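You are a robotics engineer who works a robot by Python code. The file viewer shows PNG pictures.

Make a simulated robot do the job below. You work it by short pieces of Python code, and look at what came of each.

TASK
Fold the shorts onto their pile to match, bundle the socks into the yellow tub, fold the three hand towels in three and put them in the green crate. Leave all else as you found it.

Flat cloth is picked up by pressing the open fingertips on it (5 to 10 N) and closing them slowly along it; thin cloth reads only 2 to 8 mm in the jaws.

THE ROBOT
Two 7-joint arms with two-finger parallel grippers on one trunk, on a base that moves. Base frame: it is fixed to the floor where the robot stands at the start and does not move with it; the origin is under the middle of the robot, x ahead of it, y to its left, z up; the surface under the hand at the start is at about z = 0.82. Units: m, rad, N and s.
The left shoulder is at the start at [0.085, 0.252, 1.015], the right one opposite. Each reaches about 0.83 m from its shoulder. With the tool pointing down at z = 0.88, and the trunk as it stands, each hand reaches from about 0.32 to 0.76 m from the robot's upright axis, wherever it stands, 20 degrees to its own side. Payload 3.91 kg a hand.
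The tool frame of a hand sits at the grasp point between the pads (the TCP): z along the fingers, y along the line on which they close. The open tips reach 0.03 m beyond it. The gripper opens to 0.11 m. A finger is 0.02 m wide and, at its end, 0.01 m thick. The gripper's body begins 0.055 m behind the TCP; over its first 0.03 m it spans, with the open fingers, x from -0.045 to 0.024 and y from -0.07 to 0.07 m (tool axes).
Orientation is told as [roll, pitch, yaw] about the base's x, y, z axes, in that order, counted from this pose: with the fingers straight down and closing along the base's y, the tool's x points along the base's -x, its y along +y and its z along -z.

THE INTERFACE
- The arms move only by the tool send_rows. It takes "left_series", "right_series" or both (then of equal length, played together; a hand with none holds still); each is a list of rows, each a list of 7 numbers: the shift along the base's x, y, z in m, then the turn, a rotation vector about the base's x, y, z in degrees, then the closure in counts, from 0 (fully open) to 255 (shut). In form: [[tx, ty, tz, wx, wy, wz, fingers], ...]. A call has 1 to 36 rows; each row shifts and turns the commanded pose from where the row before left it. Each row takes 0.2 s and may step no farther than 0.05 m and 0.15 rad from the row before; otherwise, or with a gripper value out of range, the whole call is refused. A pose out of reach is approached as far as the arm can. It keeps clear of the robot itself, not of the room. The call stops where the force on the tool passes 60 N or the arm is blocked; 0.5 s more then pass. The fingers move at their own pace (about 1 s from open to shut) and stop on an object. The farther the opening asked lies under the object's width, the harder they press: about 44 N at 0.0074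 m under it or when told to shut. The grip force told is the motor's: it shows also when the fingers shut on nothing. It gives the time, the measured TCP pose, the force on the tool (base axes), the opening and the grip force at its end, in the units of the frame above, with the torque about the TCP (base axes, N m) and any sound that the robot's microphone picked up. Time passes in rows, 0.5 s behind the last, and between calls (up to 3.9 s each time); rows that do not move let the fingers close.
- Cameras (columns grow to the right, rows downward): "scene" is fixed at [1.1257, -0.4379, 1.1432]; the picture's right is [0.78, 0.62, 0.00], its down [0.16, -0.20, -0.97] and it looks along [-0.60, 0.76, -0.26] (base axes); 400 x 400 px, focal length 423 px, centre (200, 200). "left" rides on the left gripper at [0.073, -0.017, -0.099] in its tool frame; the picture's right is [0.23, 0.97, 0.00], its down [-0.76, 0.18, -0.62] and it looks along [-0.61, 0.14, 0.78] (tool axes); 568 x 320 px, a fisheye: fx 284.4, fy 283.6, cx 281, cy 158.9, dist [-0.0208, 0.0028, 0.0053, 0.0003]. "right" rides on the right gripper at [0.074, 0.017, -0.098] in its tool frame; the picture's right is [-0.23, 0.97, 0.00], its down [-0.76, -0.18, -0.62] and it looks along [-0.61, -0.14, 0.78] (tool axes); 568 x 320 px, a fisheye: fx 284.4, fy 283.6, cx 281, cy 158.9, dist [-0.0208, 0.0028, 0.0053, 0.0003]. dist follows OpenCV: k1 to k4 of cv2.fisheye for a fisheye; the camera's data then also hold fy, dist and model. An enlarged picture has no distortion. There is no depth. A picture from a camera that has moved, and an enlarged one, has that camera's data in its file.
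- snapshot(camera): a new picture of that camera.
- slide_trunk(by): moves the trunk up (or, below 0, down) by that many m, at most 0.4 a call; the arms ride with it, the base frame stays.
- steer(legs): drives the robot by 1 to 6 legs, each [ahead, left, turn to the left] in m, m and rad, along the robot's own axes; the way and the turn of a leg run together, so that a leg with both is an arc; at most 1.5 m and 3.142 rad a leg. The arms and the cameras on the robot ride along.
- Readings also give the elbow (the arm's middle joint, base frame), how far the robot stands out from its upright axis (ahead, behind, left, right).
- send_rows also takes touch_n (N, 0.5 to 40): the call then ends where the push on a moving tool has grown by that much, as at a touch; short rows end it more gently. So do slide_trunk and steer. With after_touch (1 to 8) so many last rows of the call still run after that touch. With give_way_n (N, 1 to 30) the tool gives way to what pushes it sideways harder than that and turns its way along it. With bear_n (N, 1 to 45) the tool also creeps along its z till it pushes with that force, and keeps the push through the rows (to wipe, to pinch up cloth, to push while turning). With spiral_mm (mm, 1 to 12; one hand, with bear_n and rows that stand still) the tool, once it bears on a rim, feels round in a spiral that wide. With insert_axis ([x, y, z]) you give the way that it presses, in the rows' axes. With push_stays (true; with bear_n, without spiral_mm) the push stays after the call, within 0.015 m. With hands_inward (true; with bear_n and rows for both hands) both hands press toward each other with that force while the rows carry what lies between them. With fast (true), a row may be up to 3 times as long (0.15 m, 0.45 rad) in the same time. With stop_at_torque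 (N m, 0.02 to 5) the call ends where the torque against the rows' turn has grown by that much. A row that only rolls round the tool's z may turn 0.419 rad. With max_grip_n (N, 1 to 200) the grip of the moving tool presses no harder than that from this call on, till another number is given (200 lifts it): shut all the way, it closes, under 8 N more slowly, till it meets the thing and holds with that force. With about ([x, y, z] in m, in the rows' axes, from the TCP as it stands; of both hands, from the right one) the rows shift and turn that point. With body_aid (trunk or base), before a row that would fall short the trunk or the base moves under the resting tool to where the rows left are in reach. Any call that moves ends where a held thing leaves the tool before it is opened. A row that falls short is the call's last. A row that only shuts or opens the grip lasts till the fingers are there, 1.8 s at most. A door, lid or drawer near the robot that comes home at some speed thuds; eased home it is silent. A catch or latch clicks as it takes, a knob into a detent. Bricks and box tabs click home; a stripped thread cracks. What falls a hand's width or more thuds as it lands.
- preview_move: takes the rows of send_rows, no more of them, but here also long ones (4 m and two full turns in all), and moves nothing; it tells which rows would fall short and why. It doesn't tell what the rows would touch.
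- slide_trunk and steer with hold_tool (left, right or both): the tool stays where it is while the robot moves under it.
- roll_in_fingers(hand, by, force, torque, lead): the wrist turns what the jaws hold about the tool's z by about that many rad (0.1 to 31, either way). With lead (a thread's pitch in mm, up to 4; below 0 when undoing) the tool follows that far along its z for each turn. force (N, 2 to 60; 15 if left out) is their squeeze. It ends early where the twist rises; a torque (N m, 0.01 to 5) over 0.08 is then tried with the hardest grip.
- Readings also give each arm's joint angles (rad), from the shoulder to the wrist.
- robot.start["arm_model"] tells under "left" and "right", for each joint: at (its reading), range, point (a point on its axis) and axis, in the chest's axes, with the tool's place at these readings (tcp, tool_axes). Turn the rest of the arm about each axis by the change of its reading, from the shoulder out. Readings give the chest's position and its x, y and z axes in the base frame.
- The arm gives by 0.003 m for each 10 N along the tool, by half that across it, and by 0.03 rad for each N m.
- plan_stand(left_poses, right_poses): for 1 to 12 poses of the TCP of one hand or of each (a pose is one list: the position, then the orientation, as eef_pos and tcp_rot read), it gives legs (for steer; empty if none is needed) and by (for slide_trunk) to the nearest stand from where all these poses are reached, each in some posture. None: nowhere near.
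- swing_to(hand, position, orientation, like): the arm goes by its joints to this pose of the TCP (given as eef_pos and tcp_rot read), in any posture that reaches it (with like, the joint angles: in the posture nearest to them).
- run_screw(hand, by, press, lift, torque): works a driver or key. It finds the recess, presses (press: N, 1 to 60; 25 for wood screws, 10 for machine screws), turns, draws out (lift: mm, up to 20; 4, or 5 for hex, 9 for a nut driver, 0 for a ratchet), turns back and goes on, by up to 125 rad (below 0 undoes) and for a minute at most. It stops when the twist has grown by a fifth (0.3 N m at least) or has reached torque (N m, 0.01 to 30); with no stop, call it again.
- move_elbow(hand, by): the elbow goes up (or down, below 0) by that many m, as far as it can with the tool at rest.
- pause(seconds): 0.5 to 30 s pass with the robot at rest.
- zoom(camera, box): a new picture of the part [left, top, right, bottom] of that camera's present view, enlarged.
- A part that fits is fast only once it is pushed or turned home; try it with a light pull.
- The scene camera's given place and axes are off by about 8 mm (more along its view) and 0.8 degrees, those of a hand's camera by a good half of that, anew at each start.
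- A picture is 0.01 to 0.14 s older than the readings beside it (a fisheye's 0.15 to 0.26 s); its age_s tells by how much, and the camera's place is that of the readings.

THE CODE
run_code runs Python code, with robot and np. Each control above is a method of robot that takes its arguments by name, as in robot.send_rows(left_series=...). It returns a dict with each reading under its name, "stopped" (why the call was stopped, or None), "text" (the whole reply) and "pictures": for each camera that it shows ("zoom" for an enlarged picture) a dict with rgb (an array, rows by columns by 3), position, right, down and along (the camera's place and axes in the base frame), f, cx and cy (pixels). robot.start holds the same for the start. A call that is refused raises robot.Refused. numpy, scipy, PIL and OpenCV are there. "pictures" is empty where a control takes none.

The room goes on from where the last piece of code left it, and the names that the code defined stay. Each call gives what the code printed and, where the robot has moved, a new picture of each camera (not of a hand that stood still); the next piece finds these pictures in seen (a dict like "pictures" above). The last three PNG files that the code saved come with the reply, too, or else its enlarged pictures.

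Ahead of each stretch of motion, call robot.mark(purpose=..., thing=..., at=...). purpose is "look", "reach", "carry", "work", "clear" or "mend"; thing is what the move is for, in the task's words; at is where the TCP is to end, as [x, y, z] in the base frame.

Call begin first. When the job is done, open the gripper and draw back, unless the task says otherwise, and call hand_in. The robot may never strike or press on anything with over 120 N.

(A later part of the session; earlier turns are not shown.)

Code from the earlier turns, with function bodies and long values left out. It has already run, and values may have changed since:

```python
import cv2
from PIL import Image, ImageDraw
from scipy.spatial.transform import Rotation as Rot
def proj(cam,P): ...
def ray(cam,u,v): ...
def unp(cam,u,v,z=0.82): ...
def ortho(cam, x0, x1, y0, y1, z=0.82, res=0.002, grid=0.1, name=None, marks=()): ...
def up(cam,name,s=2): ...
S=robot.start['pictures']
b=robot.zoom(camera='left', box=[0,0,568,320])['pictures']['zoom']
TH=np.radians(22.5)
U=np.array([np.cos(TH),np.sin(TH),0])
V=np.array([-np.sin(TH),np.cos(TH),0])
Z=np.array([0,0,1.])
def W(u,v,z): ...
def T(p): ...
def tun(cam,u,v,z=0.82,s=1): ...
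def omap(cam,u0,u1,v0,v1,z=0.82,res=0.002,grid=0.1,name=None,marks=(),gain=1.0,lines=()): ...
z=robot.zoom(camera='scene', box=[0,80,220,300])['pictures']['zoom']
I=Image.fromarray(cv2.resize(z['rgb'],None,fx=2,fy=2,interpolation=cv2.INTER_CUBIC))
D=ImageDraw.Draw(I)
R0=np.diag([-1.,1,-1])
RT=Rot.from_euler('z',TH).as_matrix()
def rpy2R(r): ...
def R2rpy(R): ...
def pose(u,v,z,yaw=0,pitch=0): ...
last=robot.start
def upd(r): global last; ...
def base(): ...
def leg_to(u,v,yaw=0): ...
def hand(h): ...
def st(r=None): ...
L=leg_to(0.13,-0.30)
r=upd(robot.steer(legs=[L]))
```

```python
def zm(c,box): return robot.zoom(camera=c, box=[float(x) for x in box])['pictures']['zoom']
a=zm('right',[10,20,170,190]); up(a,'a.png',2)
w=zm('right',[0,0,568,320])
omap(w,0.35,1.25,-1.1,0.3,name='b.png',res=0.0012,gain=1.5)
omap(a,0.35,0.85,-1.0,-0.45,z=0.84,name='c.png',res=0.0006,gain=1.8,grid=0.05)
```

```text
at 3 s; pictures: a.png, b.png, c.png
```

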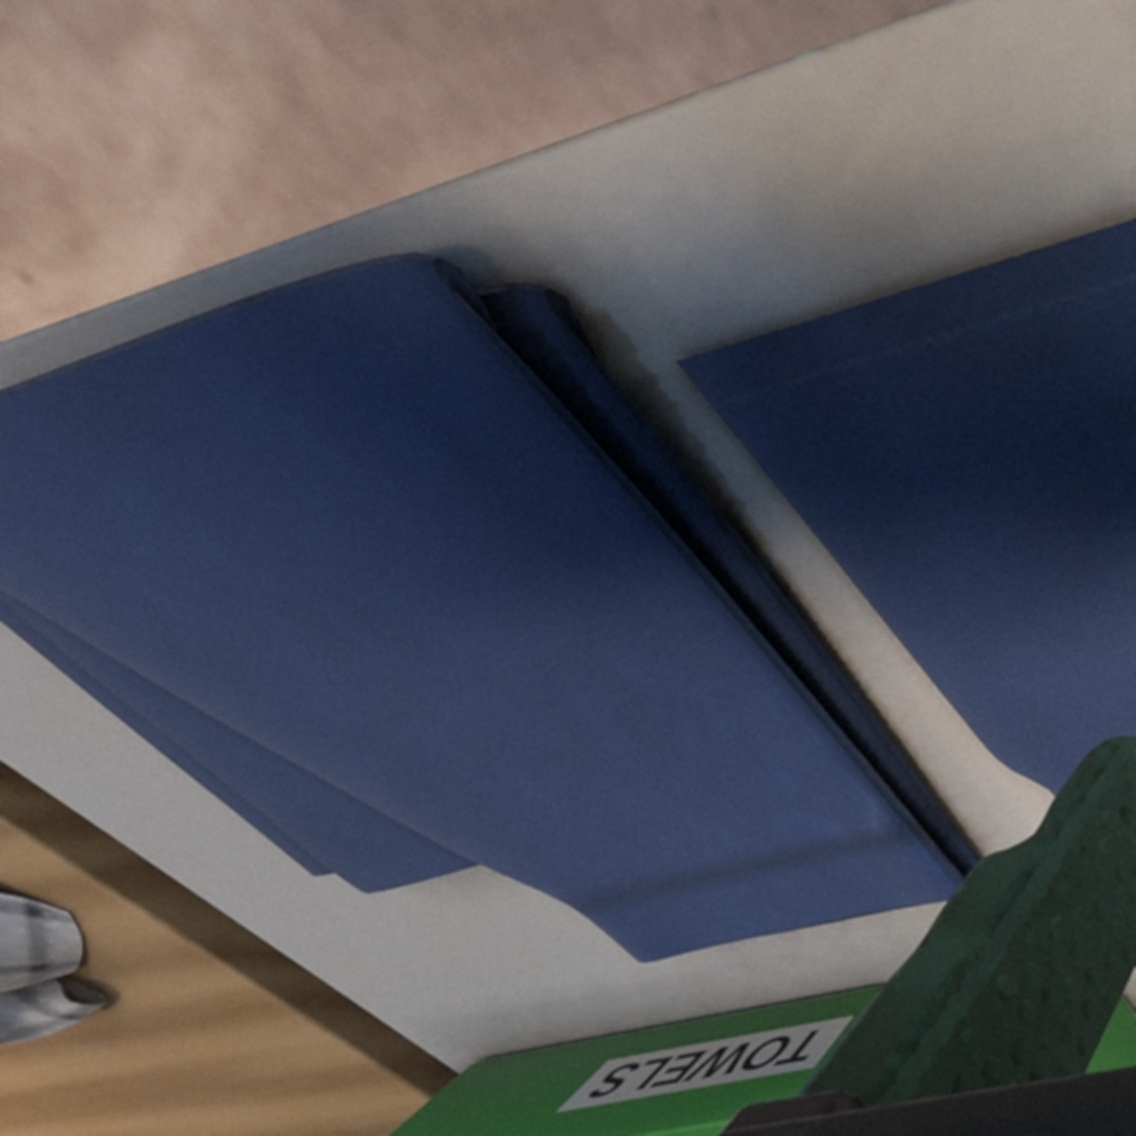

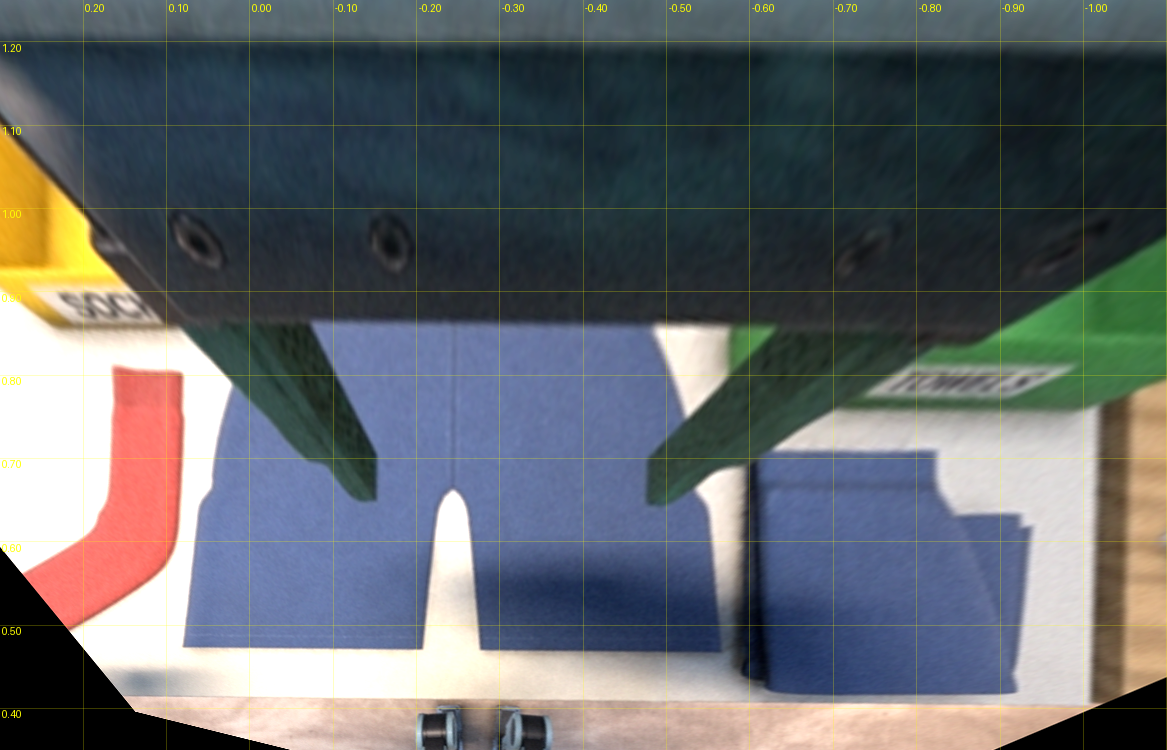

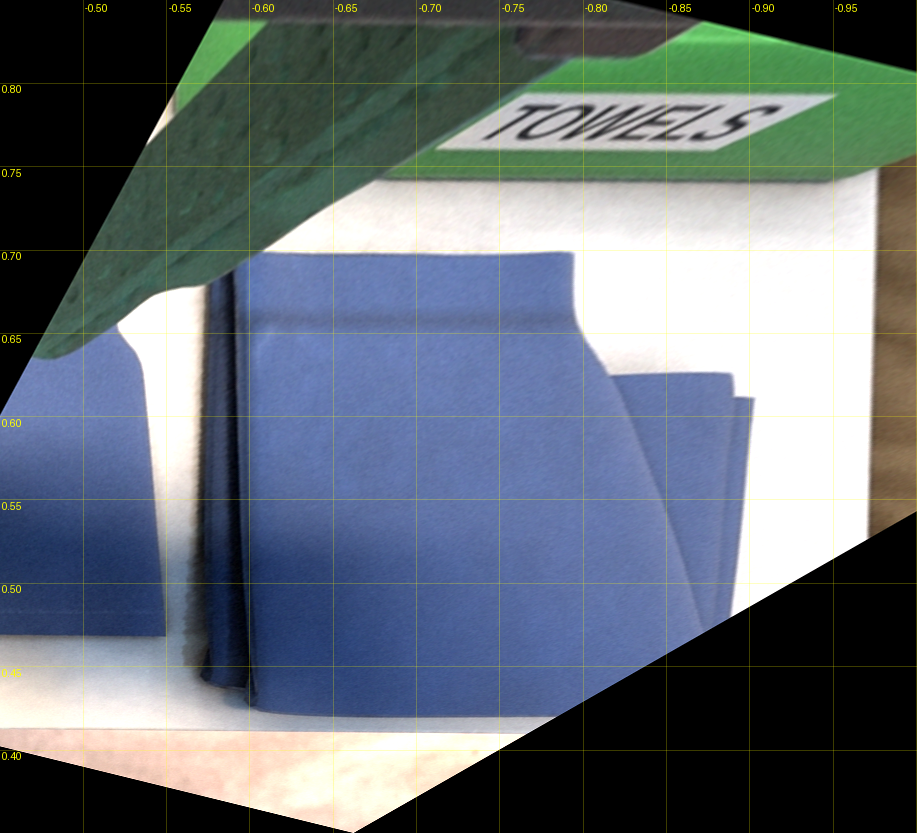

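```python
def zat(c,cam,P,half):
    u,v=proj(cam,P); return zm(c,[max(0,u-half),max(0,v-half),min(cam['rgb'].shape[1],u+half),min(cam['rgb'].shape[0],v+half)])
def sv(cam,name,s=2,gamma=1.0):
    im=(255*(cam['rgb']/255.)**gamma).astype(np.uint8)
    Image.fromarray(cv2.resize(im,None,fx=s,fy=s,interpolation=cv2.INTER_CUBIC)).save(name)
a=zat('right',seen['right'],W(0.46,-0.59,0.835),28); sv(a,'a.png',2,0.5)
b=zat('right',seen['right'],W(0.62,-0.87,0.835),35); sv(b,'b.png',2,0.6)
c=zm('left',[0,60,110,280]); sv(c,'c.png',2,0.6)
```

```text
at 3 s; pictures: a.png, b.png, c.png
```

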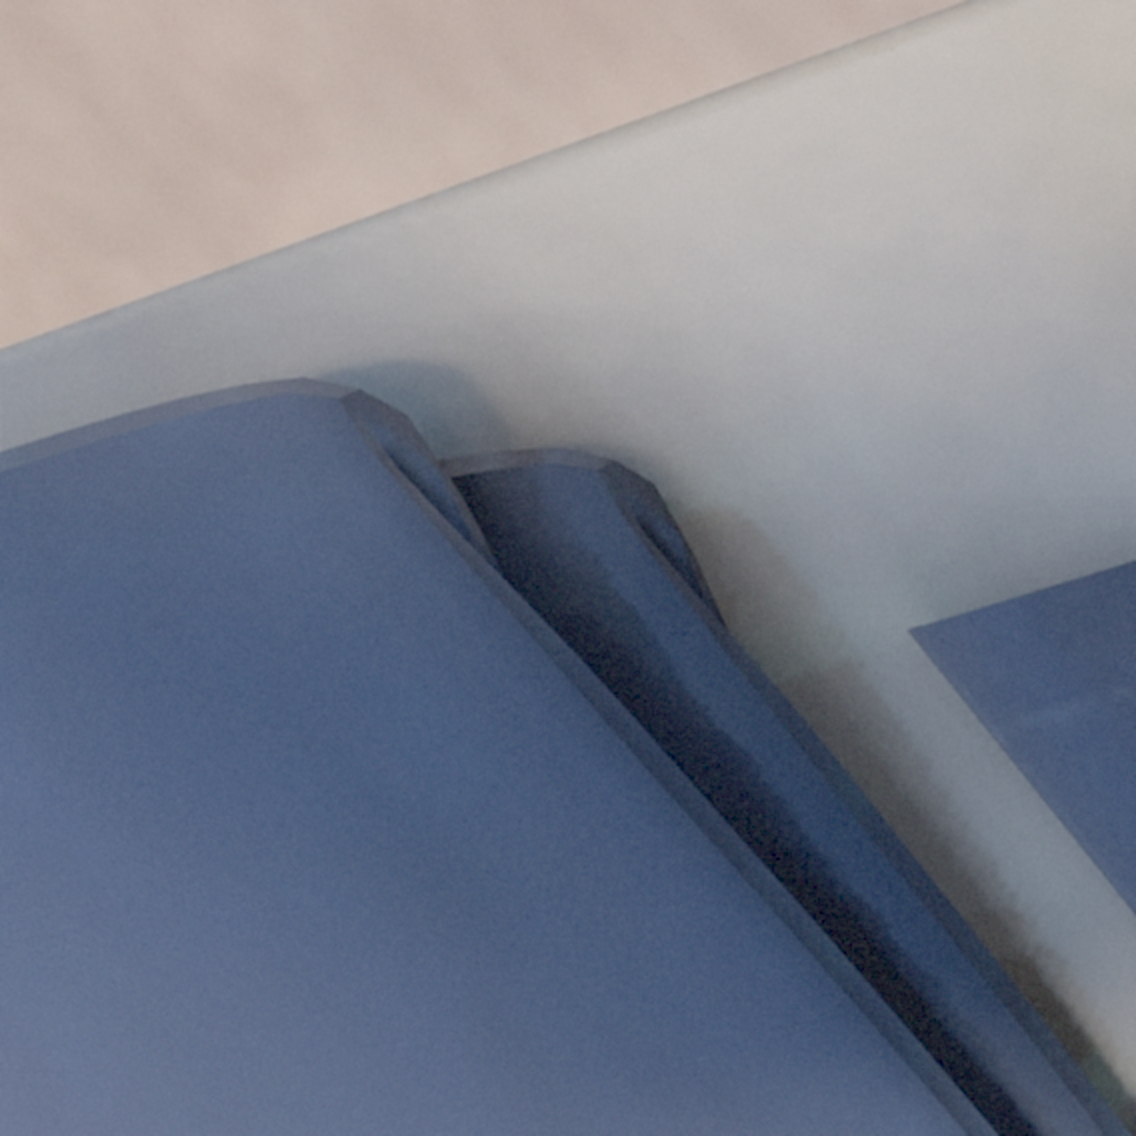

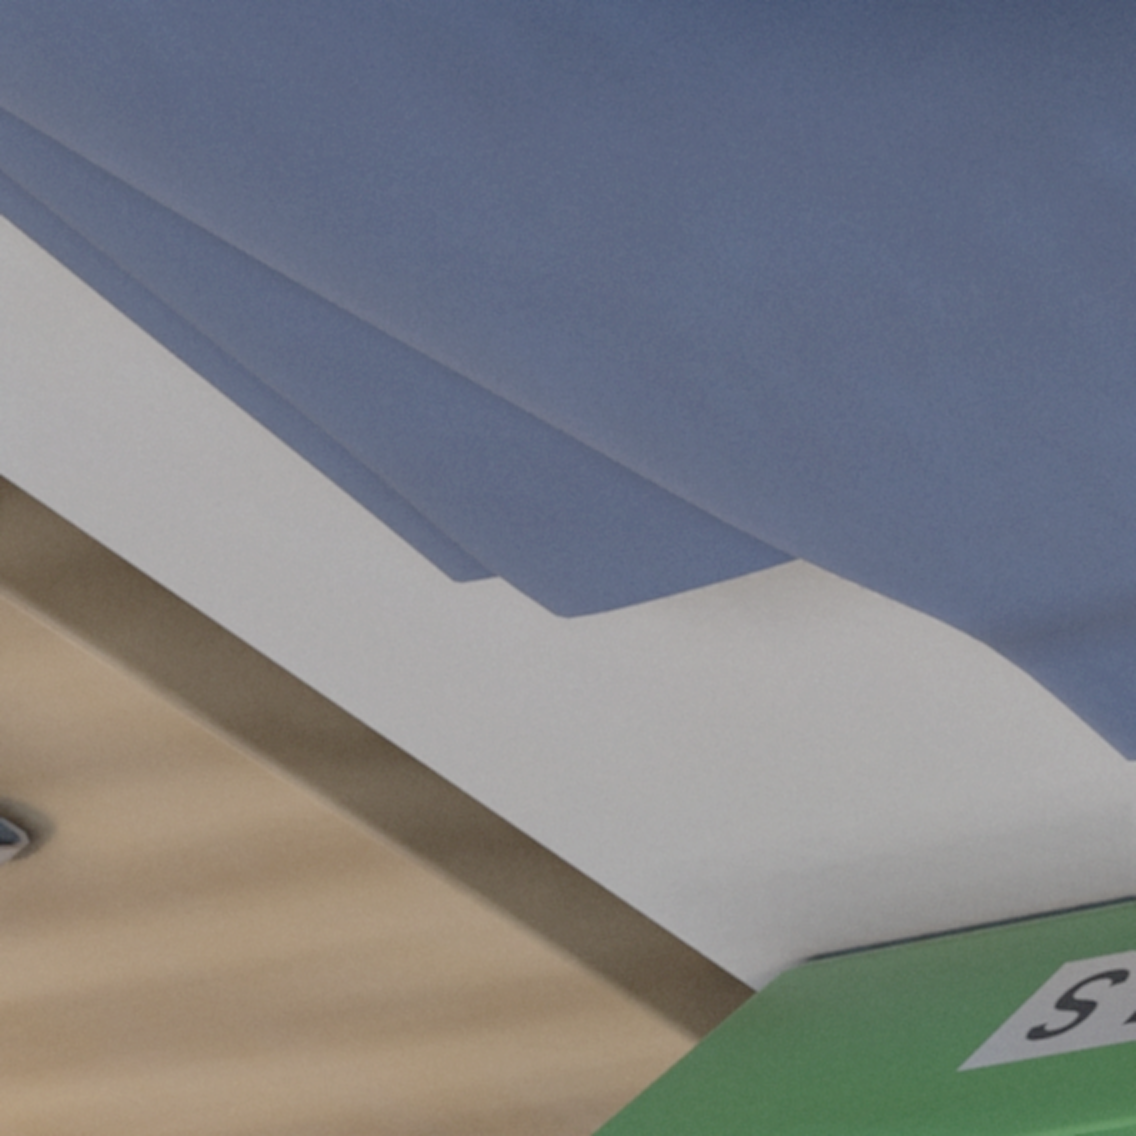

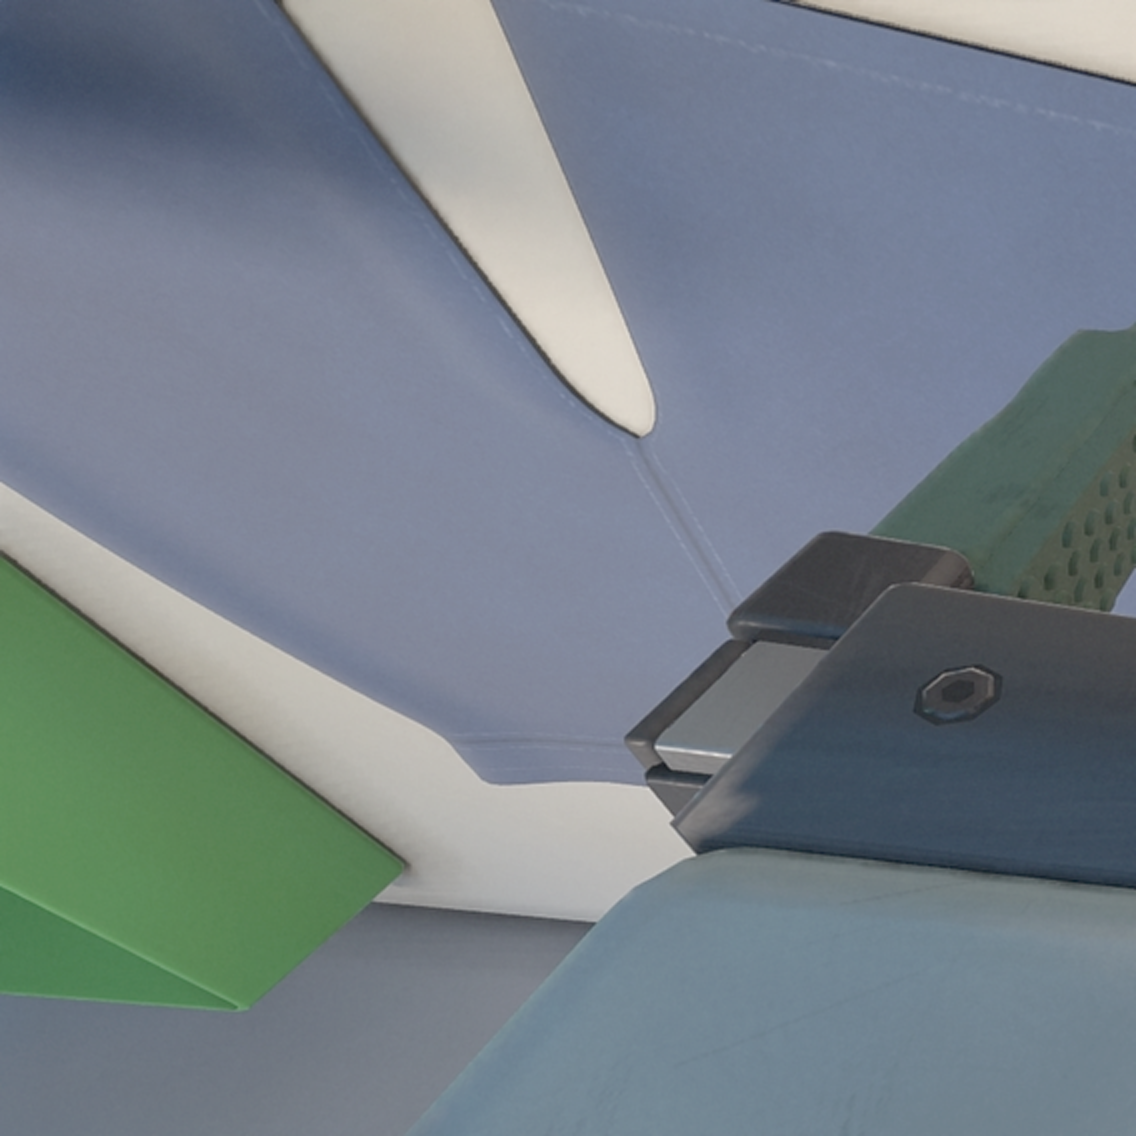

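```python
def tri(obs):
    A=np.zeros((3,3)); b=np.zeros(3)
    for cam,u,v in obs:
        d=ray(cam,u,v); M=np.eye(3)-np.outer(d,d); A+=M; b+=M@cam['position']
    P=np.linalg.solve(A,b)
    err=[np.linalg.norm(np.cross(P-cam['position'],ray(cam,u,v))) for cam,u,v in obs]
    return T(P).round(4),np.round(err,4)
sA=zm('scene',[270,170,400,300]); sv(sA,'a.png',2)
rA=zm('right',[470,110,568,220]); sv(rA,'b.png',2,0.7)
lA=zm('left',[0,0,300,220]); omap(lA,0.4,1.0,-0.55,0.2,name='c.png',res=0.0007,grid=0.05)
AM=robot.start['arm_model']
def fk(h,q):
    m=AM[h]; R=np.eye(3); t=np.zeros(3); pts=[]; axs=[]
    for i in range(7):
        a=np.array(m['axis'][i]); a=a/np.linalg.norm(a); p=np.array(m['point'][i])
        pts.append(R@p+t); axs.append(R@a)
        Ri=Rot.from_rotvec(a*(q[i]-m['at'][i])).as_matrix()
        t=R@(p-Ri@p)+t; R=R@Ri
    return R@np.array(m['tcp'])+t, R@np.array(m['tool_axes']).T, np.array(pts), np.array(axs)
for h in ('left','right'):
    p,R,pts,_=fk(h,last[h+'_joint angles']); C=np.array(last['chest axes']).T
    print(h,(C@p+last['chest position']).round(3),last[h+'_eef_pos'],R2rpy(C@R).round(3),(C@pts[3]+last['chest position']).round(3),last[h+'_elbow'])
```

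```text
left [0.377 0.278 1.008] [0.3776, 0.2778, 1.0074] [0.    0.005 0.387] [0.079 0.317 1.132] [0.0799, 0.3161, 1.1319]
right [ 0.624 -0.047  1.089] [0.6239, -0.0468, 1.0895] [-0.004 -0.001  0.383] [ 0.676 -0.338  1.193] [0.6771, -0.3379, 1.193]
at 3 s; pictures: a.png, b.png, c.png
```

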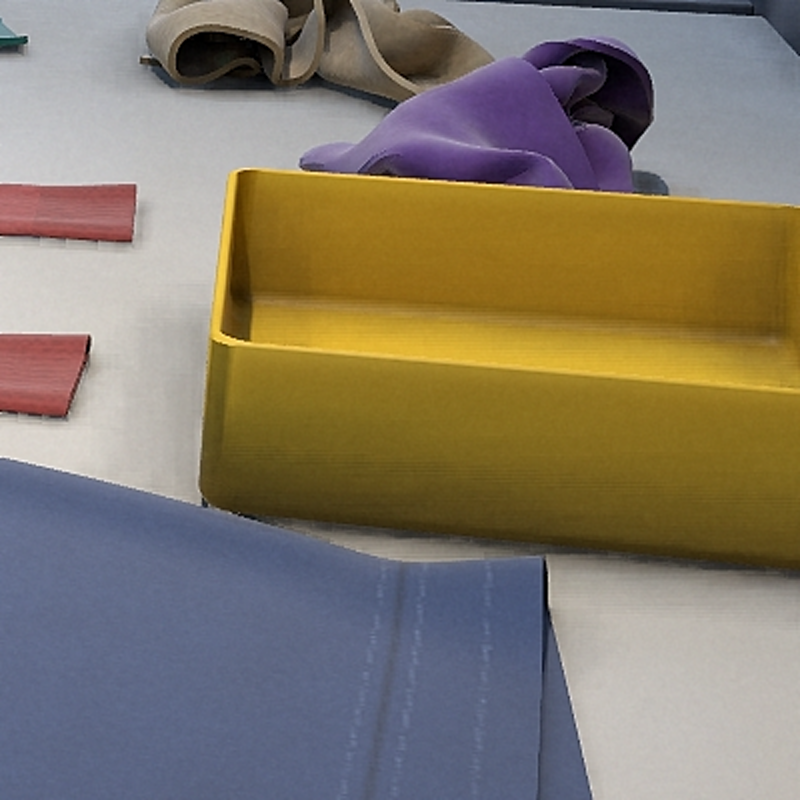

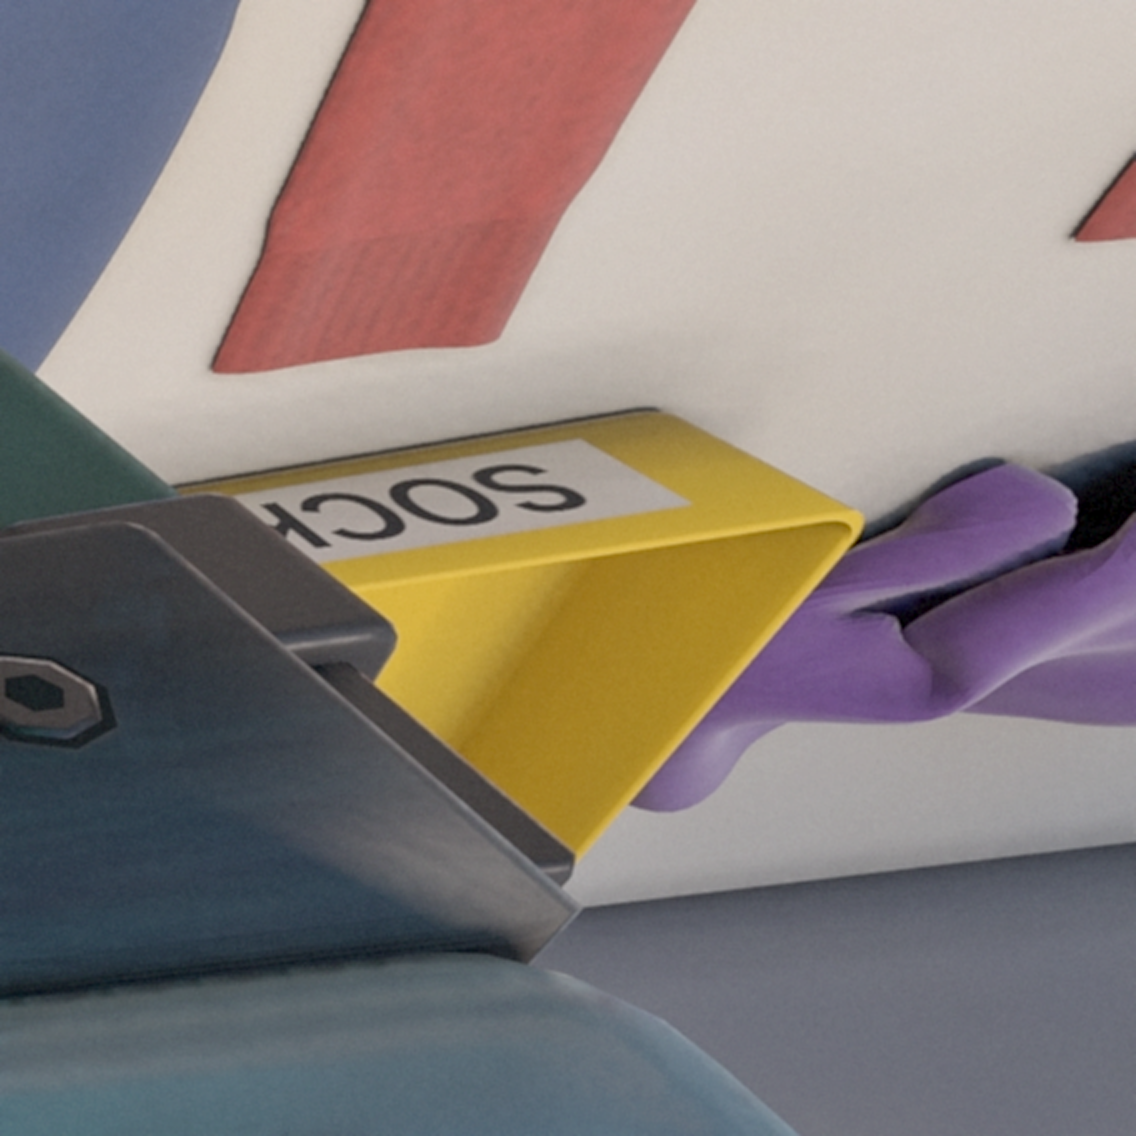

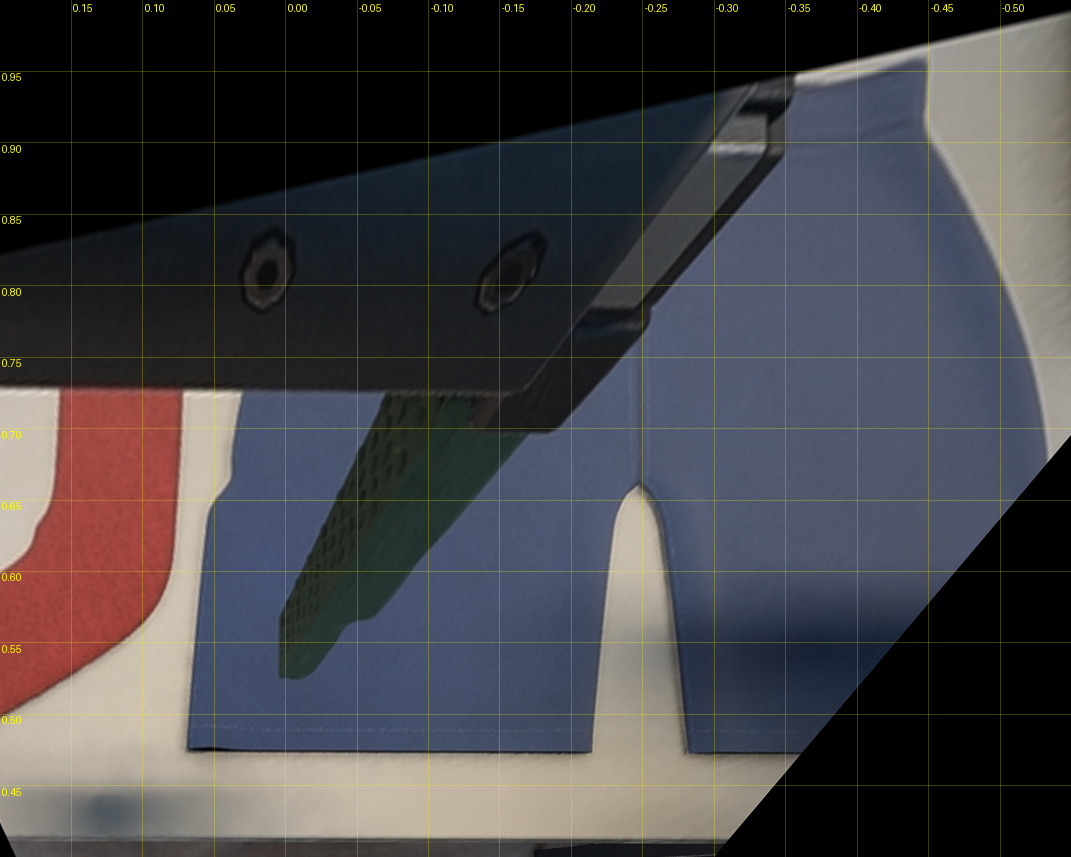

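```python
print('tub near-left top',tri([(sA,232/2,170/2),(rA,860/2,517/2)]))
print('tub near-left bottom',tun(rA,660,408,0.82,2),'near-right bottom',tun(sA,204,503,0.82,2))
for z in (0.875,0.88,0.885): print(z,tun(sA,215,340,z,2),tun(sA,232,170,z,2),tun(rA,860,517,z,2))
print('waist corner',tun(sA,546,558,0.83,2),tun(sA,546,558,0.825,2))
def TR(yaw=0,tilt=0,roll=0):
    # table-frame tool rotation. tilt>0: tips lean away (along heading); roll>0: tips lean to the left
    return Rot.from_euler('z',yaw,degrees=True).as_matrix()@Rot.from_euler('x',roll,degrees=True).as_matrix()@Rot.from_euler('y',-tilt,degrees=True).as_matrix()@R0
def tip2tcp(p,R): return np.array(p,float)-0.03*R[:,2]
CH_R=np.array(robot.start['chest axes']).T; CH_P=np.array([0.0698,-0.0035,1.0268])
def ik(h,p,R,bs,q0=None,chp=None,chR=None,it=150):
    # p,R in table frame, bs=(u,v,yaw deg)
    chp=CH_P if chp is None else chp; chR=CH_R if chR is None else chR
    Rb=Rot.from_euler('z',bs[2],degrees=True).as_matrix()
    pc=chR.T@(Rb.T@(np.array(p)-[bs[0],bs[1],0])-chp); Rc=chR.T@Rb.T@R
    q=np.array(last[h+'_joint angles'] if q0 is None else q0,float); rg=np.array(AM[h]['range'])
    for i in range(it):
        pp,RR,pts,axs=fk(h,q)
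        e=np.r_[pc-pp,0.2*Rot.from_matrix(Rc@RR.T).as_rotvec()]
        if np.linalg.norm(e)<3e-4: break
        J=np.vstack([np.cross(axs,pp-pts).T,0.2*axs.T])
        dq=J.T@np.linalg.solve(J@J.T+1e-3*np.eye(6),e)
        dq*=min(1,0.2/np.abs(dq).max())
        q=np.clip(q+dq,rg[:,0]+0.03,rg[:,1]-0.03)
    w=(Rb@(chR@pts.T+chp[:,None])).T+[bs[0],bs[1],0]
    return np.linalg.norm(e),q,w
print(TR(0,30)[:,2],TR(0,0,30)[:,2])
def test(h,tip,R,bs,q0=None):
    e,q,w=ik(h,tip2tcp(tip,R),R,bs,q0)
    print(h,'err %.4f'%e,'q',q.round(2),'sh',w[1].round(2),'el',w[3].round(2),'wr',w[5].round(2),'ext %.3f'%np.linalg.norm(w[5]-w[1])); return q
for bs in [(0.13,-0.3,0),(0.13,-0.3,25),(0.13,-0.25,25),(0.13,-0.2,25)]:
    print(bs)
    test('right',(0.915,-0.08,0.82),TR(25,30),bs); test('left',(0.50,0.025,0.82),TR(0,0),bs)
for bs in [(0.13,-0.6,25),(0.13,-0.65,25)]:
    print(bs)
    test('right',(0.915,-0.43,0.84),TR(15,30,15),bs); test('left',(0.50,-0.53,0.84),TR(0,0,15),bs)
```

```text
tub near-left top (array([0.8539, 0.2329, 0.8774]), array([0.0036, 0.0036]))
tub near-left bottom [0.85626311 0.23486103 0.82      ] near-right bottom [ 0.8550632  -0.00430738  0.82      ]
0.875 [8.54975704e-01 7.60032359e-04 8.75000000e-01] [0.8524183  0.22902463 0.875     ] [0.86224078 0.24288157 0.875     ]
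0.88 [ 0.85530118 -0.01482747  0.88      ] [0.85279145 0.20918163 0.88      ] [0.85617289 0.23476983 0.88      ]
0.885 [ 0.85562665 -0.03041497  0.885     ] [0.8531646  0.18933864 0.885     ] [0.85010501 0.22665809 0.885     ]
waist corner [ 0.9575517 -0.0473606  0.83     ] [ 0.95891053 -0.03478089  0.825     ]
[ 0.5        0.        -0.8660254] [ 0.         0.5       -0.8660254]
(0.13, -0.3, 0)
right err 0.1973 q [ 2.15 -0.37 -1.67  0.27 -1.74  0.88 -2.73] sh [ 0.22 -0.56  1.02] el [ 0.52 -0.41  1.  ] wr [ 0.81 -0.3   0.99] ext 0.642
left err 0.0001 q [ 0.21  2.08  0.3   2.38  1.81 -1.14  0.93] sh [ 0.22 -0.05  1.02] el [0.31 0.23 1.16] wr [0.5  0.03 1.04] ext 0.295
(0.13, -0.3, 25)
right err 0.0001 q [ 2.22  0.14 -1.71  0.72 -1.75  1.08 -2.48] sh [ 0.32 -0.5   1.02] el [ 0.63 -0.37  1.02] wr [ 0.82 -0.13  1.01] ext 0.620
left err 0.0003 q [-0.57  2.54  1.18  1.98  1.81 -1.3   0.84] sh [ 0.1  -0.04  1.02] el [0.28 0.23 1.11] wr [0.5  0.03 1.04] ext 0.403
(0.13, -0.25, 25)
right err 0.0001 q [ 2.24  0.34 -1.72  0.99 -1.8   1.09 -2.4 ] sh [ 0.32 -0.45  1.02] el [ 0.64 -0.38  1.03] wr [ 0.82 -0.13  1.01] ext 0.592
left err 0.0266 q [-0.86  2.54  1.54  2.    1.65 -1.55  1.02] sh [0.1  0.01 1.02] el [0.3  0.28 1.04] wr [0.5  0.05 1.04] ext 0.397
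(0.13, -0.2, 25)
right err 0.0002 q [ 2.25  0.5  -1.72  1.17 -1.82  1.09 -2.37] sh [ 0.32 -0.4   1.02] el [ 0.65 -0.39  1.03] wr [ 0.82 -0.13  1.01] ext 0.567
left err 0.0775 q [-0.89  2.54  1.57  2.02  1.64 -1.57  1.15] sh [0.1  0.06 1.02] el [0.3  0.33 1.04] wr [0.49 0.1  1.04] ext 0.393
(0.13, -0.6, 25)
right err 0.0002 q [ 2.24  0.43 -1.65  1.07 -1.75  1.01 -2.18] sh [ 0.32 -0.8   1.02] el [ 0.65 -0.76  1.03] wr [ 0.82 -0.51  1.02] ext 0.582
left err 0.2912 q [-0.81  2.54  1.57  2.04  1.73 -1.73  1.72] sh [ 0.1  -0.34  1.02] el [ 0.29 -0.07  1.06] wr [ 0.48 -0.31  1.07] ext 0.387
(0.13, -0.65, 25)
right err 0.0002 q [ 2.23  0.25 -1.65  0.85 -1.72  1.01 -2.24] sh [ 0.32 -0.85  1.02] el [ 0.64 -0.75  1.03] wr [ 0.82 -0.51  1.02] ext 0.608
left err 0.2411 q [-0.82  2.54  1.57  2.04  1.69 -1.76  1.59] sh [ 0.1  -0.39  1.02] el [ 0.29 -0.12  1.06] wr [ 0.49 -0.36  1.06] ext 0.387
at 3 s; pictures: none, as the robot has not moved
```

```python
from scipy.interpolate import PchipInterpolator, CubicSpline
from scipy.spatial.transform import Slerp
def tip(h):
    p,R=hand(h); return p+0.03*R[:,2],R
GR={'left':0,'right':0}
def cnt(gap): return float(np.clip(255*(1-gap/0.11),0,255))
def dense(start,wps,N=400):
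    # start=(tip,R,g); wps=list of (tip,R or None,g or None)
    P=[np.array(start[0],float)]; Rs=[start[1]]; G=[start[2]]
    for w in wps:
        P.append(P[-1] if w[0] is None else np.array(w[0],float)); Rs.append(Rs[-1] if len(w)<2 or w[1] is None else w[1]); G.append(G[-1] if len(w)<3 or w[2] is None else w[2])
    return np.array(P),Rs,np.array(G,float)
def make(plans,v=0.2,w=0.55,starts=None,nmin=2,ease=True,gv=0.12):
    # plans: {hand: [waypoints]}, same count per hand; returns absolute poses per row
    K={}
    for h,wps in plans.items():
        s=starts[h] if starts else (*tip(h),GR[h]); K[h]=dense(s,wps)
    n=len(next(iter(K.values()))[0]); dt=np.zeros(n-1)
    for P,Rs,G in K.values():
        for i in range(n-1):
            a=Rot.from_matrix(Rs[i+1]@Rs[i].T).magnitude()
            dt[i]=max(dt[i],np.linalg.norm(P[i+1]-P[i])/v,a/w,abs(G[i+1]-G[i])/255*0.11/gv,1e-3)
    t=np.r_[0,np.cumsum(dt)]; N=max(nmin,int(np.ceil(t[-1]/0.2))+(1 if ease else 0))
    while True:
        s=np.arange(N+1)/N
        if ease and N>=4:
            sp=np.minimum(1,np.minimum(np.arange(N)+1,N-np.arange(N))/2.5); s=np.r_[0,np.cumsum(sp)]/sp.sum()
        ts=np.clip(s*t[-1],0,t[-1]); out={}; ok=True
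        for h,(P,Rs,G) in K.items():
            Pp=PchipInterpolator(t,P)(ts); Rr=Slerp(t,Rot.from_matrix(np.array(Rs)))(ts).as_matrix(); g=np.interp(ts,t,G)
            tcp=Pp-0.03*Rr[:,:,2]; out[h]=(tcp,Rr,g)
            if np.linalg.norm(np.diff(tcp,axis=0),axis=1).max()>0.049 or max(Rot.from_matrix(Rr[i+1]@Rr[i].T).magnitude() for i in range(N))>0.147: ok=False
        if ok: return out
        N+=1
def rows_of(tr,M=None):
    tcp,Rr,g=tr; M=RT if M is None else M
    return [[*map(float,M@(tcp[i+1]-tcp[i])),*map(float,M@Rot.from_matrix(Rr[i+1]@Rr[i].T).as_rotvec(degrees=True)),float(np.clip(round(g[i+1]),0,255))] for i in range(len(g)-1)]
def go(plans,v=0.2,w=0.55,quiet=False,tail=0,ease=True,nmin=2,gv=0.12,**kw):
    out=make(plans,v,w,ease=ease,nmin=nmin,gv=gv); R={h:rows_of(t) for h,t in out.items()}
    for h in R: R[h]+=[[0,0,0,0,0,0,R[h][-1][6]]]*tail
    n=len(next(iter(R.values()))); k=int(np.ceil(n/36)); step=int(np.ceil(n/k))
    for i in range(0,n,step):
        r=upd(robot.send_rows(**{h+'_series':R[h][i:i+step] for h in R},**kw))
        for h in R: GR[h]=R[h][min(n,i+step)-1][6]
        if r['stopped']: break
    extra=[l for l in r['text'].split('\n') if not any(l.startswith(x) for x in ('t:','left_e','left_t','left_f','left_j','right_e','right_t','right_f','right_j','trunk tr','robot x','stands','chest'))]
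    if extra: print('NOTE',extra)
    if not quiet: print('rows',n); st()
    return r
def pv(plans,bs=None,show=True):
    # preview; with bs: as if the base stood at bs (arms in their present posture)
    ub,vb,yb=base(); R={}
    for h,wps in plans.items():
        P,Rs,G=dense((*tip(h),GR[h]),wps); P=P.copy()
        for i in range(1,len(P)):
            b=bs[i-1] if isinstance(bs,list) else bs
            if b is not None:
                D=Rot.from_euler('z',yb-np.radians(b[2])).as_matrix(); P[i]=D@(P[i]-[b[0],b[1],0])+[ub,vb,0]; Rs[i]=D@Rs[i]
        Rs=np.array(Rs); R[h+'_series']=rows_of((P-0.03*Rs[:,:,2],Rs,G))
    try: t=robot.preview_move(**R)['text']
    except robot.Refused as e: t='REFUSED '+str(e)
    if show: print(t)
    return t
A=(0.13,-0.25,25)
for yaw in (90,-90):
    print('--- right yaw',yaw); pv({'right':[((0.8,-0.15,0.95),TR(yaw/2,10)),((0.90,-0.05,0.82),TR(yaw,0))]},A)
    print('--- left yaw',yaw); pv({'left':[((0.5,0.05,0.95),TR(yaw/2,0)),((0.52,0.05,0.82),TR(yaw,0))]},A)
print('--- right 25'); pv({'right':[((0.915,-0.08,0.82),TR(25,30))]},A)
```

```text
--- right yaw 90
right hand would fall short: row 2 (row 2: joint 7 at its end (1 is at the shoulder); short by 0.15 m and 0.628 rad; no clear posture reaches the last pose from here; it does with the base 0.1 m ahead and 0.0 to the left and the trunk moved by -0.15; with body_aid the robot looks for a place from which the rows are in reach)
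--- left yaw 90
left hand would fall short: row 1, 2 (row 1: joint 2 at its end (1 is at the shoulder); short by 0.012 m and 0.017 rad; another posture of the arm reaches the last pose; with body_aid the robot looks for a place from which the rows are in reach)
--- right yaw -90
right hand would fall short: row 2 (row 2: the arm is stretched; short by 0.091 m and 0.367 rad; no clear posture reaches the last pose from here; it does with the base 0.1 m ahead and 0.0 to the left and the trunk moved by -0.15; with body_aid the robot looks for a place from which the rows are in reach)
--- left yaw -90
left hand would fall short: row 1, 2 (row 1: joint 2 at its end (1 is at the shoulder); short by 0.012 m and 0.052 rad; another posture of the arm reaches the last pose; with body_aid the robot looks for a place from which the rows are in reach)
--- right 25
every row is in reach
at 3 s; pictures: scene
```

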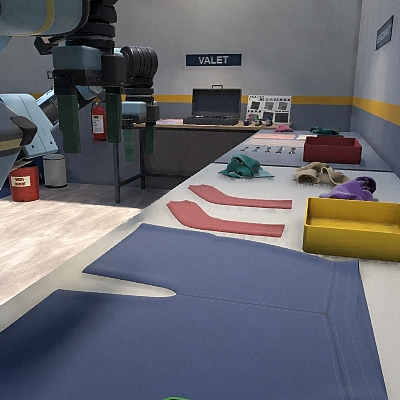

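```python
from scipy.optimize import least_squares
def ikopt(h,tp,R,bs,q0,elz=1.02,chp=None,chR=None):
    chp=CH_P if chp is None else chp; chR=CH_R if chR is None else chR
    p=tip2tcp(tp,R); Rb=Rot.from_euler('z',bs[2],degrees=True).as_matrix()
    pc=chR.T@(Rb.T@(np.array(p)-[bs[0],bs[1],0])-chp); Rc=chR.T@Rb.T@R; rg=np.array(AM[h]['range'])
    def f(q):
        pp,RR,pts,axs=fk(h,q); ez=(chR@pts[3]+chp)[2]
        m=np.maximum(0,0.35-np.minimum(q-rg[:,0],rg[:,1]-q))
        return np.r_[100*(pc-pp),20*Rot.from_matrix(Rc@RR.T).as_rotvec(),1.0*(ez-elz),0.3*m]
    s=least_squares(f,np.clip(q0,rg[:,0]+.02,rg[:,1]-.02),bounds=(rg[:,0]+.01,rg[:,1]-.01),max_nfev=60)
    pp,RR,pts,axs=fk(h,s.x); w=(Rb@(chR@pts.T+chp[:,None])).T+[bs[0],bs[1],0]
    return np.linalg.norm(s.fun[:6])/100,s.x,w
def t2(h,tp,R,bs,q0=None,elz=1.02):
    q0=last[h+'_joint angles'] if q0 is None else q0
    e,q,w=ikopt(h,tp,R,bs,np.array(q0,float),elz)
    print(h,'err %.4f'%e,'q',q.round(2),'sh',w[1].round(2),'el',w[3].round(2),'wr',w[5].round(2),'ext %.3f'%np.linalg.norm(w[5]-w[1])); return q
qL=[2.1,1.0,-1.4,2.0,1.6,-1.5,0.6]
for A,B in [((0.12,-0.27,25),(0.12,-0.66,25)),((0.12,-0.25,20),(0.12,-0.66,20))]:
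    print(A,B)
    for yaw in (90,-90):
        s=1 if yaw>0 else -1
        q=t2('left',(0.52,0.05,0.82),TR(yaw,-25*s),A,qL)
        t2('left',(0.52,-0.55,0.84),TR(yaw,30*s),B,q)
    q=t2('right',(0.915,-0.08,0.82),TR(20,30),A)
    t2('right',(0.915,-0.43,0.84),TR(10,30,25),B,q)
```

```text
(0.12, -0.27, 25) (0.12, -0.66, 25)
left err 0.0000 q [ 2.2   0.74 -1.58  1.77  1.96 -1.33  2.11] sh [ 0.09 -0.01  1.02] el [0.25 0.29 1.02] wr [0.52 0.14 1.02] ext 0.453
left err 0.0000 q [ 2.43 -0.27 -1.73  1.54  1.7  -1.86  2.89] sh [ 0.09 -0.4   1.02] el [ 0.42 -0.37  1.09] wr [ 0.52 -0.66  1.03] ext 0.501
left err 0.0000 q [ 2.2   0.74 -1.58  1.77  1.96 -1.33 -1.03] sh [ 0.09 -0.01  1.02] el [0.25 0.29 1.02] wr [0.52 0.14 1.02] ext 0.453
left err 0.0000 q [ 2.42 -0.26 -1.72  1.54  1.68 -1.88 -0.25] sh [ 0.09 -0.4   1.02] el [ 0.42 -0.37  1.08] wr [ 0.52 -0.66  1.03] ext 0.501
right err 0.0000 q [ 2.2   0.21 -1.65  0.79 -1.85  1.13 -2.39] sh [ 0.31 -0.47  1.02] el [ 0.62 -0.36  1.02] wr [ 0.81 -0.12  1.01] ext 0.613
right err 0.0000 q [ 2.2   0.27 -1.63  0.83 -1.67  0.89 -2.14] sh [ 0.31 -0.86  1.02] el [ 0.63 -0.77  1.02] wr [ 0.82 -0.53  1.01] ext 0.609
(0.12, -0.25, 20) (0.12, -0.66, 20)
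left err 0.0000 q [ 2.2   0.86 -1.59  1.89  1.93 -1.3   2.2 ] sh [0.12 0.01 1.02] el [0.26 0.31 1.02] wr [0.52 0.14 1.02] ext 0.424
left err 0.0000 q [ 2.45 -0.17 -1.76  1.63  1.74 -1.85  2.97] sh [ 0.12 -0.4   1.02] el [ 0.44 -0.37  1.1 ] wr [ 0.52 -0.66  1.03] ext 0.482
left err 0.0000 q [ 2.2   0.86 -1.59  1.89  1.93 -1.3  -0.94] sh [0.12 0.01 1.02] el [0.26 0.31 1.02] wr [0.52 0.14 1.02] ext 0.424
left err 0.0000 q [ 2.42 -0.16 -1.73  1.63  1.71 -1.88 -0.17] sh [ 0.12 -0.4   1.02] el [ 0.44 -0.37  1.09] wr [ 0.52 -0.66  1.03] ext 0.482
right err 0.0000 q [ 2.2   0.08 -1.67  0.65 -1.79  1.1  -2.49] sh [ 0.29 -0.46  1.02] el [ 0.6  -0.34  1.02] wr [ 0.81 -0.12  1.01] ext 0.626
right err 0.0000 q [ 2.2   0.04 -1.68  0.54 -1.51  0.87 -2.33] sh [ 0.29 -0.87  1.02] el [ 0.6  -0.74  1.02] wr [ 0.82 -0.53  1.01] ext 0.633
at 3 s; pictures: none, as the robot has not moved
```

```python
def mark(purpose,thing,p): robot.mark(purpose=purpose,thing=thing,at=[float(x) for x in W(*p)])
def drive(u,v,yaw,**kw):
    r=upd(robot.steer(legs=[leg_to(u,v,yaw)],**kw)); 
    if r['stopped']: print(r['text'])
    return r
def swing(h,tp,R,like=None,g=None):
    p=W(*tip2tcp(tp,R)); kw={} if like is None else dict(like=[float(x) for x in like])
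    r=upd(robot.swing_to(hand=h,position=[float(x) for x in p],orientation=[float(x) for x in R2rpy(RT@R)],**kw))
    if r['stopped']: print(r['text'])
    return r
mark('reach','shorts',(0.88,-0.10,0.93))
drive(0.12,-0.27,25); st()
plan={'right':[((0.88,-0.10,0.91),TR(20,30),cnt(0.06))]}
if 'every row' in pv(plan):
    go(plan,v=0.22)
    mark('reach','shorts',(0.52,0.06,0.94))
    swing('left',(0.52,0.07,0.92),TR(-90,25),like=[2.2,0.8,-1.5,1.77,1.96,-1.33,-1.03]); st()
```

```text
t 4.8 stopped None base [ 0.123 -0.273  0.452] trunk [-0.275, 0.239]
left [0.239  0.2426 1.0079] rpy [-0.   0.3 25.3] F [-0.1  0.   0.4] gap 0.1101 gf 0.0 elbow [-0.06  0.27  1.13] q [ 1.03  1.92  0.03  2.2   2.11 -1.74  0.6 ]
right [ 0.5027 -0.0682  1.0893] rpy [-0.1  0.  25. ] F [ 0.3 -0.3 -0.5] gap 0.1101 gf 0.1 elbow [ 0.57 -0.36  1.19] q [ 2.73  0.14 -1.43  1.48 -1.04  1.81 -1.69]
every row is in reach
NOTE ["right joints allow a turn about the tool's z of: [5.411, -0.698]"]
rows 11
t 7.7 stopped None base [ 0.123 -0.273  0.454] trunk [-0.275, 0.239]
left [0.2385 0.2429 1.0076] rpy [-0.   0.3 25.3] F [-0.1 -0.1  0.1] gap 0.1101 gf 0.1 elbow [-0.06  0.27  1.13] q [ 1.03  1.92  0.03  2.2   2.11 -1.74  0.6 ]
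right [ 0.8658 -0.1046  0.936 ] rpy [ -0.1 -30.   20. ] F [-0.5 -0.6 -0.2] gap 0.0588 gf 0.0 elbow [ 0.63 -0.41  1.08] q [ 2.39  0.36 -1.7   1.1  -1.77  1.27 -2.26]
t 11.2 stopped None base [ 0.123 -0.273  0.452] trunk [-0.275, 0.239]
left [0.5198 0.0828 0.9474] rpy [ -0.1 -24.9 -89.9] F [ 0.3  0.3 -0.1] gap 0.1101 gf 0.0 elbow [0.25 0.29 1.05] q [ 2.27  0.72 -1.39  1.67  2.04 -1.58 -1.  ]
right [ 0.8656 -0.1044  0.9362] rpy [ -0.1 -30.   20. ] F [-0.  -0.6 -0.1] gap 0.0588 gf 0.2 elbow [ 0.63 -0.41  1.08] q [ 2.41  0.36 -1.72  1.1  -1.74  1.26 -2.26]
at 11 s; pictures: scene, right, left
```

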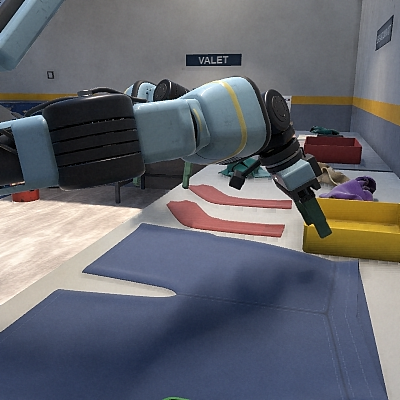

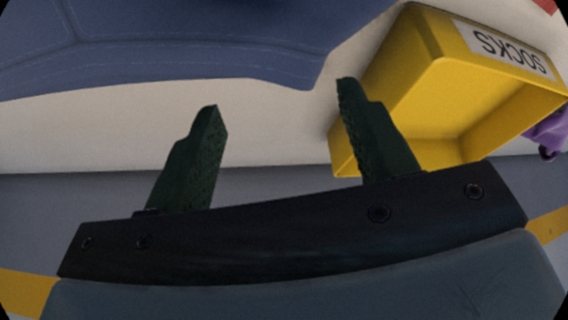

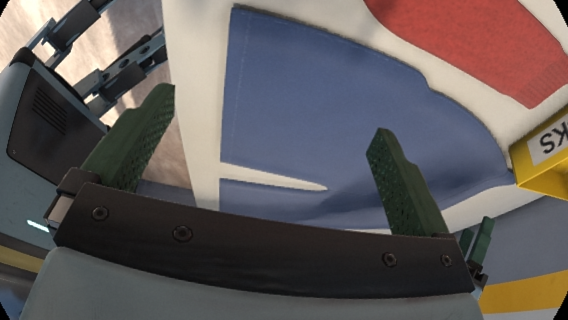

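```python
def wide(c): return zm(c,[0,0,568,320])
def fine(c,u0,u1,v0,v1,z=0.825,res=0.0005,name='a.png',grid=0.05,gamma=0.75,marks=(),lines=()):
    # map from several enlarged pictures: wide one as ground, a closer one on top
    w=wide(c); cam=robot.snapshot(camera=c)['pictures'][c]
    P=np.array([W(a,b,z) for a in np.linspace(u0,u1,5) for b in np.linspace(v0,v1,5)]); uv=proj(cam,P); uv=uv[uv[:,0]>-5000]
    Hh,Ww=cam['rgb'].shape[:2]
    box=[max(0,uv[:,0].min()),max(0,uv[:,1].min()),min(Ww,uv[:,0].max()),min(Hh,uv[:,1].max())]
    im=omap(w,u0,u1,v0,v1,z,res,grid=0)
    if box[2]-box[0]>20 and box[3]-box[1]>20:
        n=zm(c,box); i2=omap(n,u0,u1,v0,v1,z,res,grid=0); m=cv2.erode((i2.sum(2)>0).astype(np.uint8),np.ones((9,9)))>0; im[m]=i2[m]
    im=(255*(im/255.)**gamma).astype(np.uint8)
    I=Image.fromarray(im); D=ImageDraw.Draw(I,'RGBA'); H,Wd=im.shape[:2]
    if grid:
        for x in np.arange(np.ceil(u0/grid-1e-6)*grid,u1,grid):
            r=(u1-x)/res; D.line([(0,r),(Wd,r)],fill=(255,255,0,60)); D.text((2,r),'%.2f'%x,fill=(255,0,0,255))
        for y in np.arange(np.ceil(v0/grid-1e-6)*grid,v1,grid):
            cc=(v1-y)/res; D.line([(cc,0),(cc,H)],fill=(255,255,0,60)); D.text((cc+2,2),'%.2f'%y,fill=(255,0,0,255))
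    for m in marks:
        cc=(v1-m[1])/res; r=(u1-m[0])/res; D.ellipse([cc-4,r-4,cc+4,r+4],outline=(255,0,255,255))
    for L in lines: D.line([((v1-m[1])/res,(u1-m[0])/res) for m in L],fill=(255,0,255,200))
    I.save(name); return im
fine('right',0.75,1.05,-0.35,0.1,name='a.png'); fine('left',0.4,0.75,-0.25,0.2,name='b.png');
```

```text
at 11 s; pictures: a.png, b.png
```

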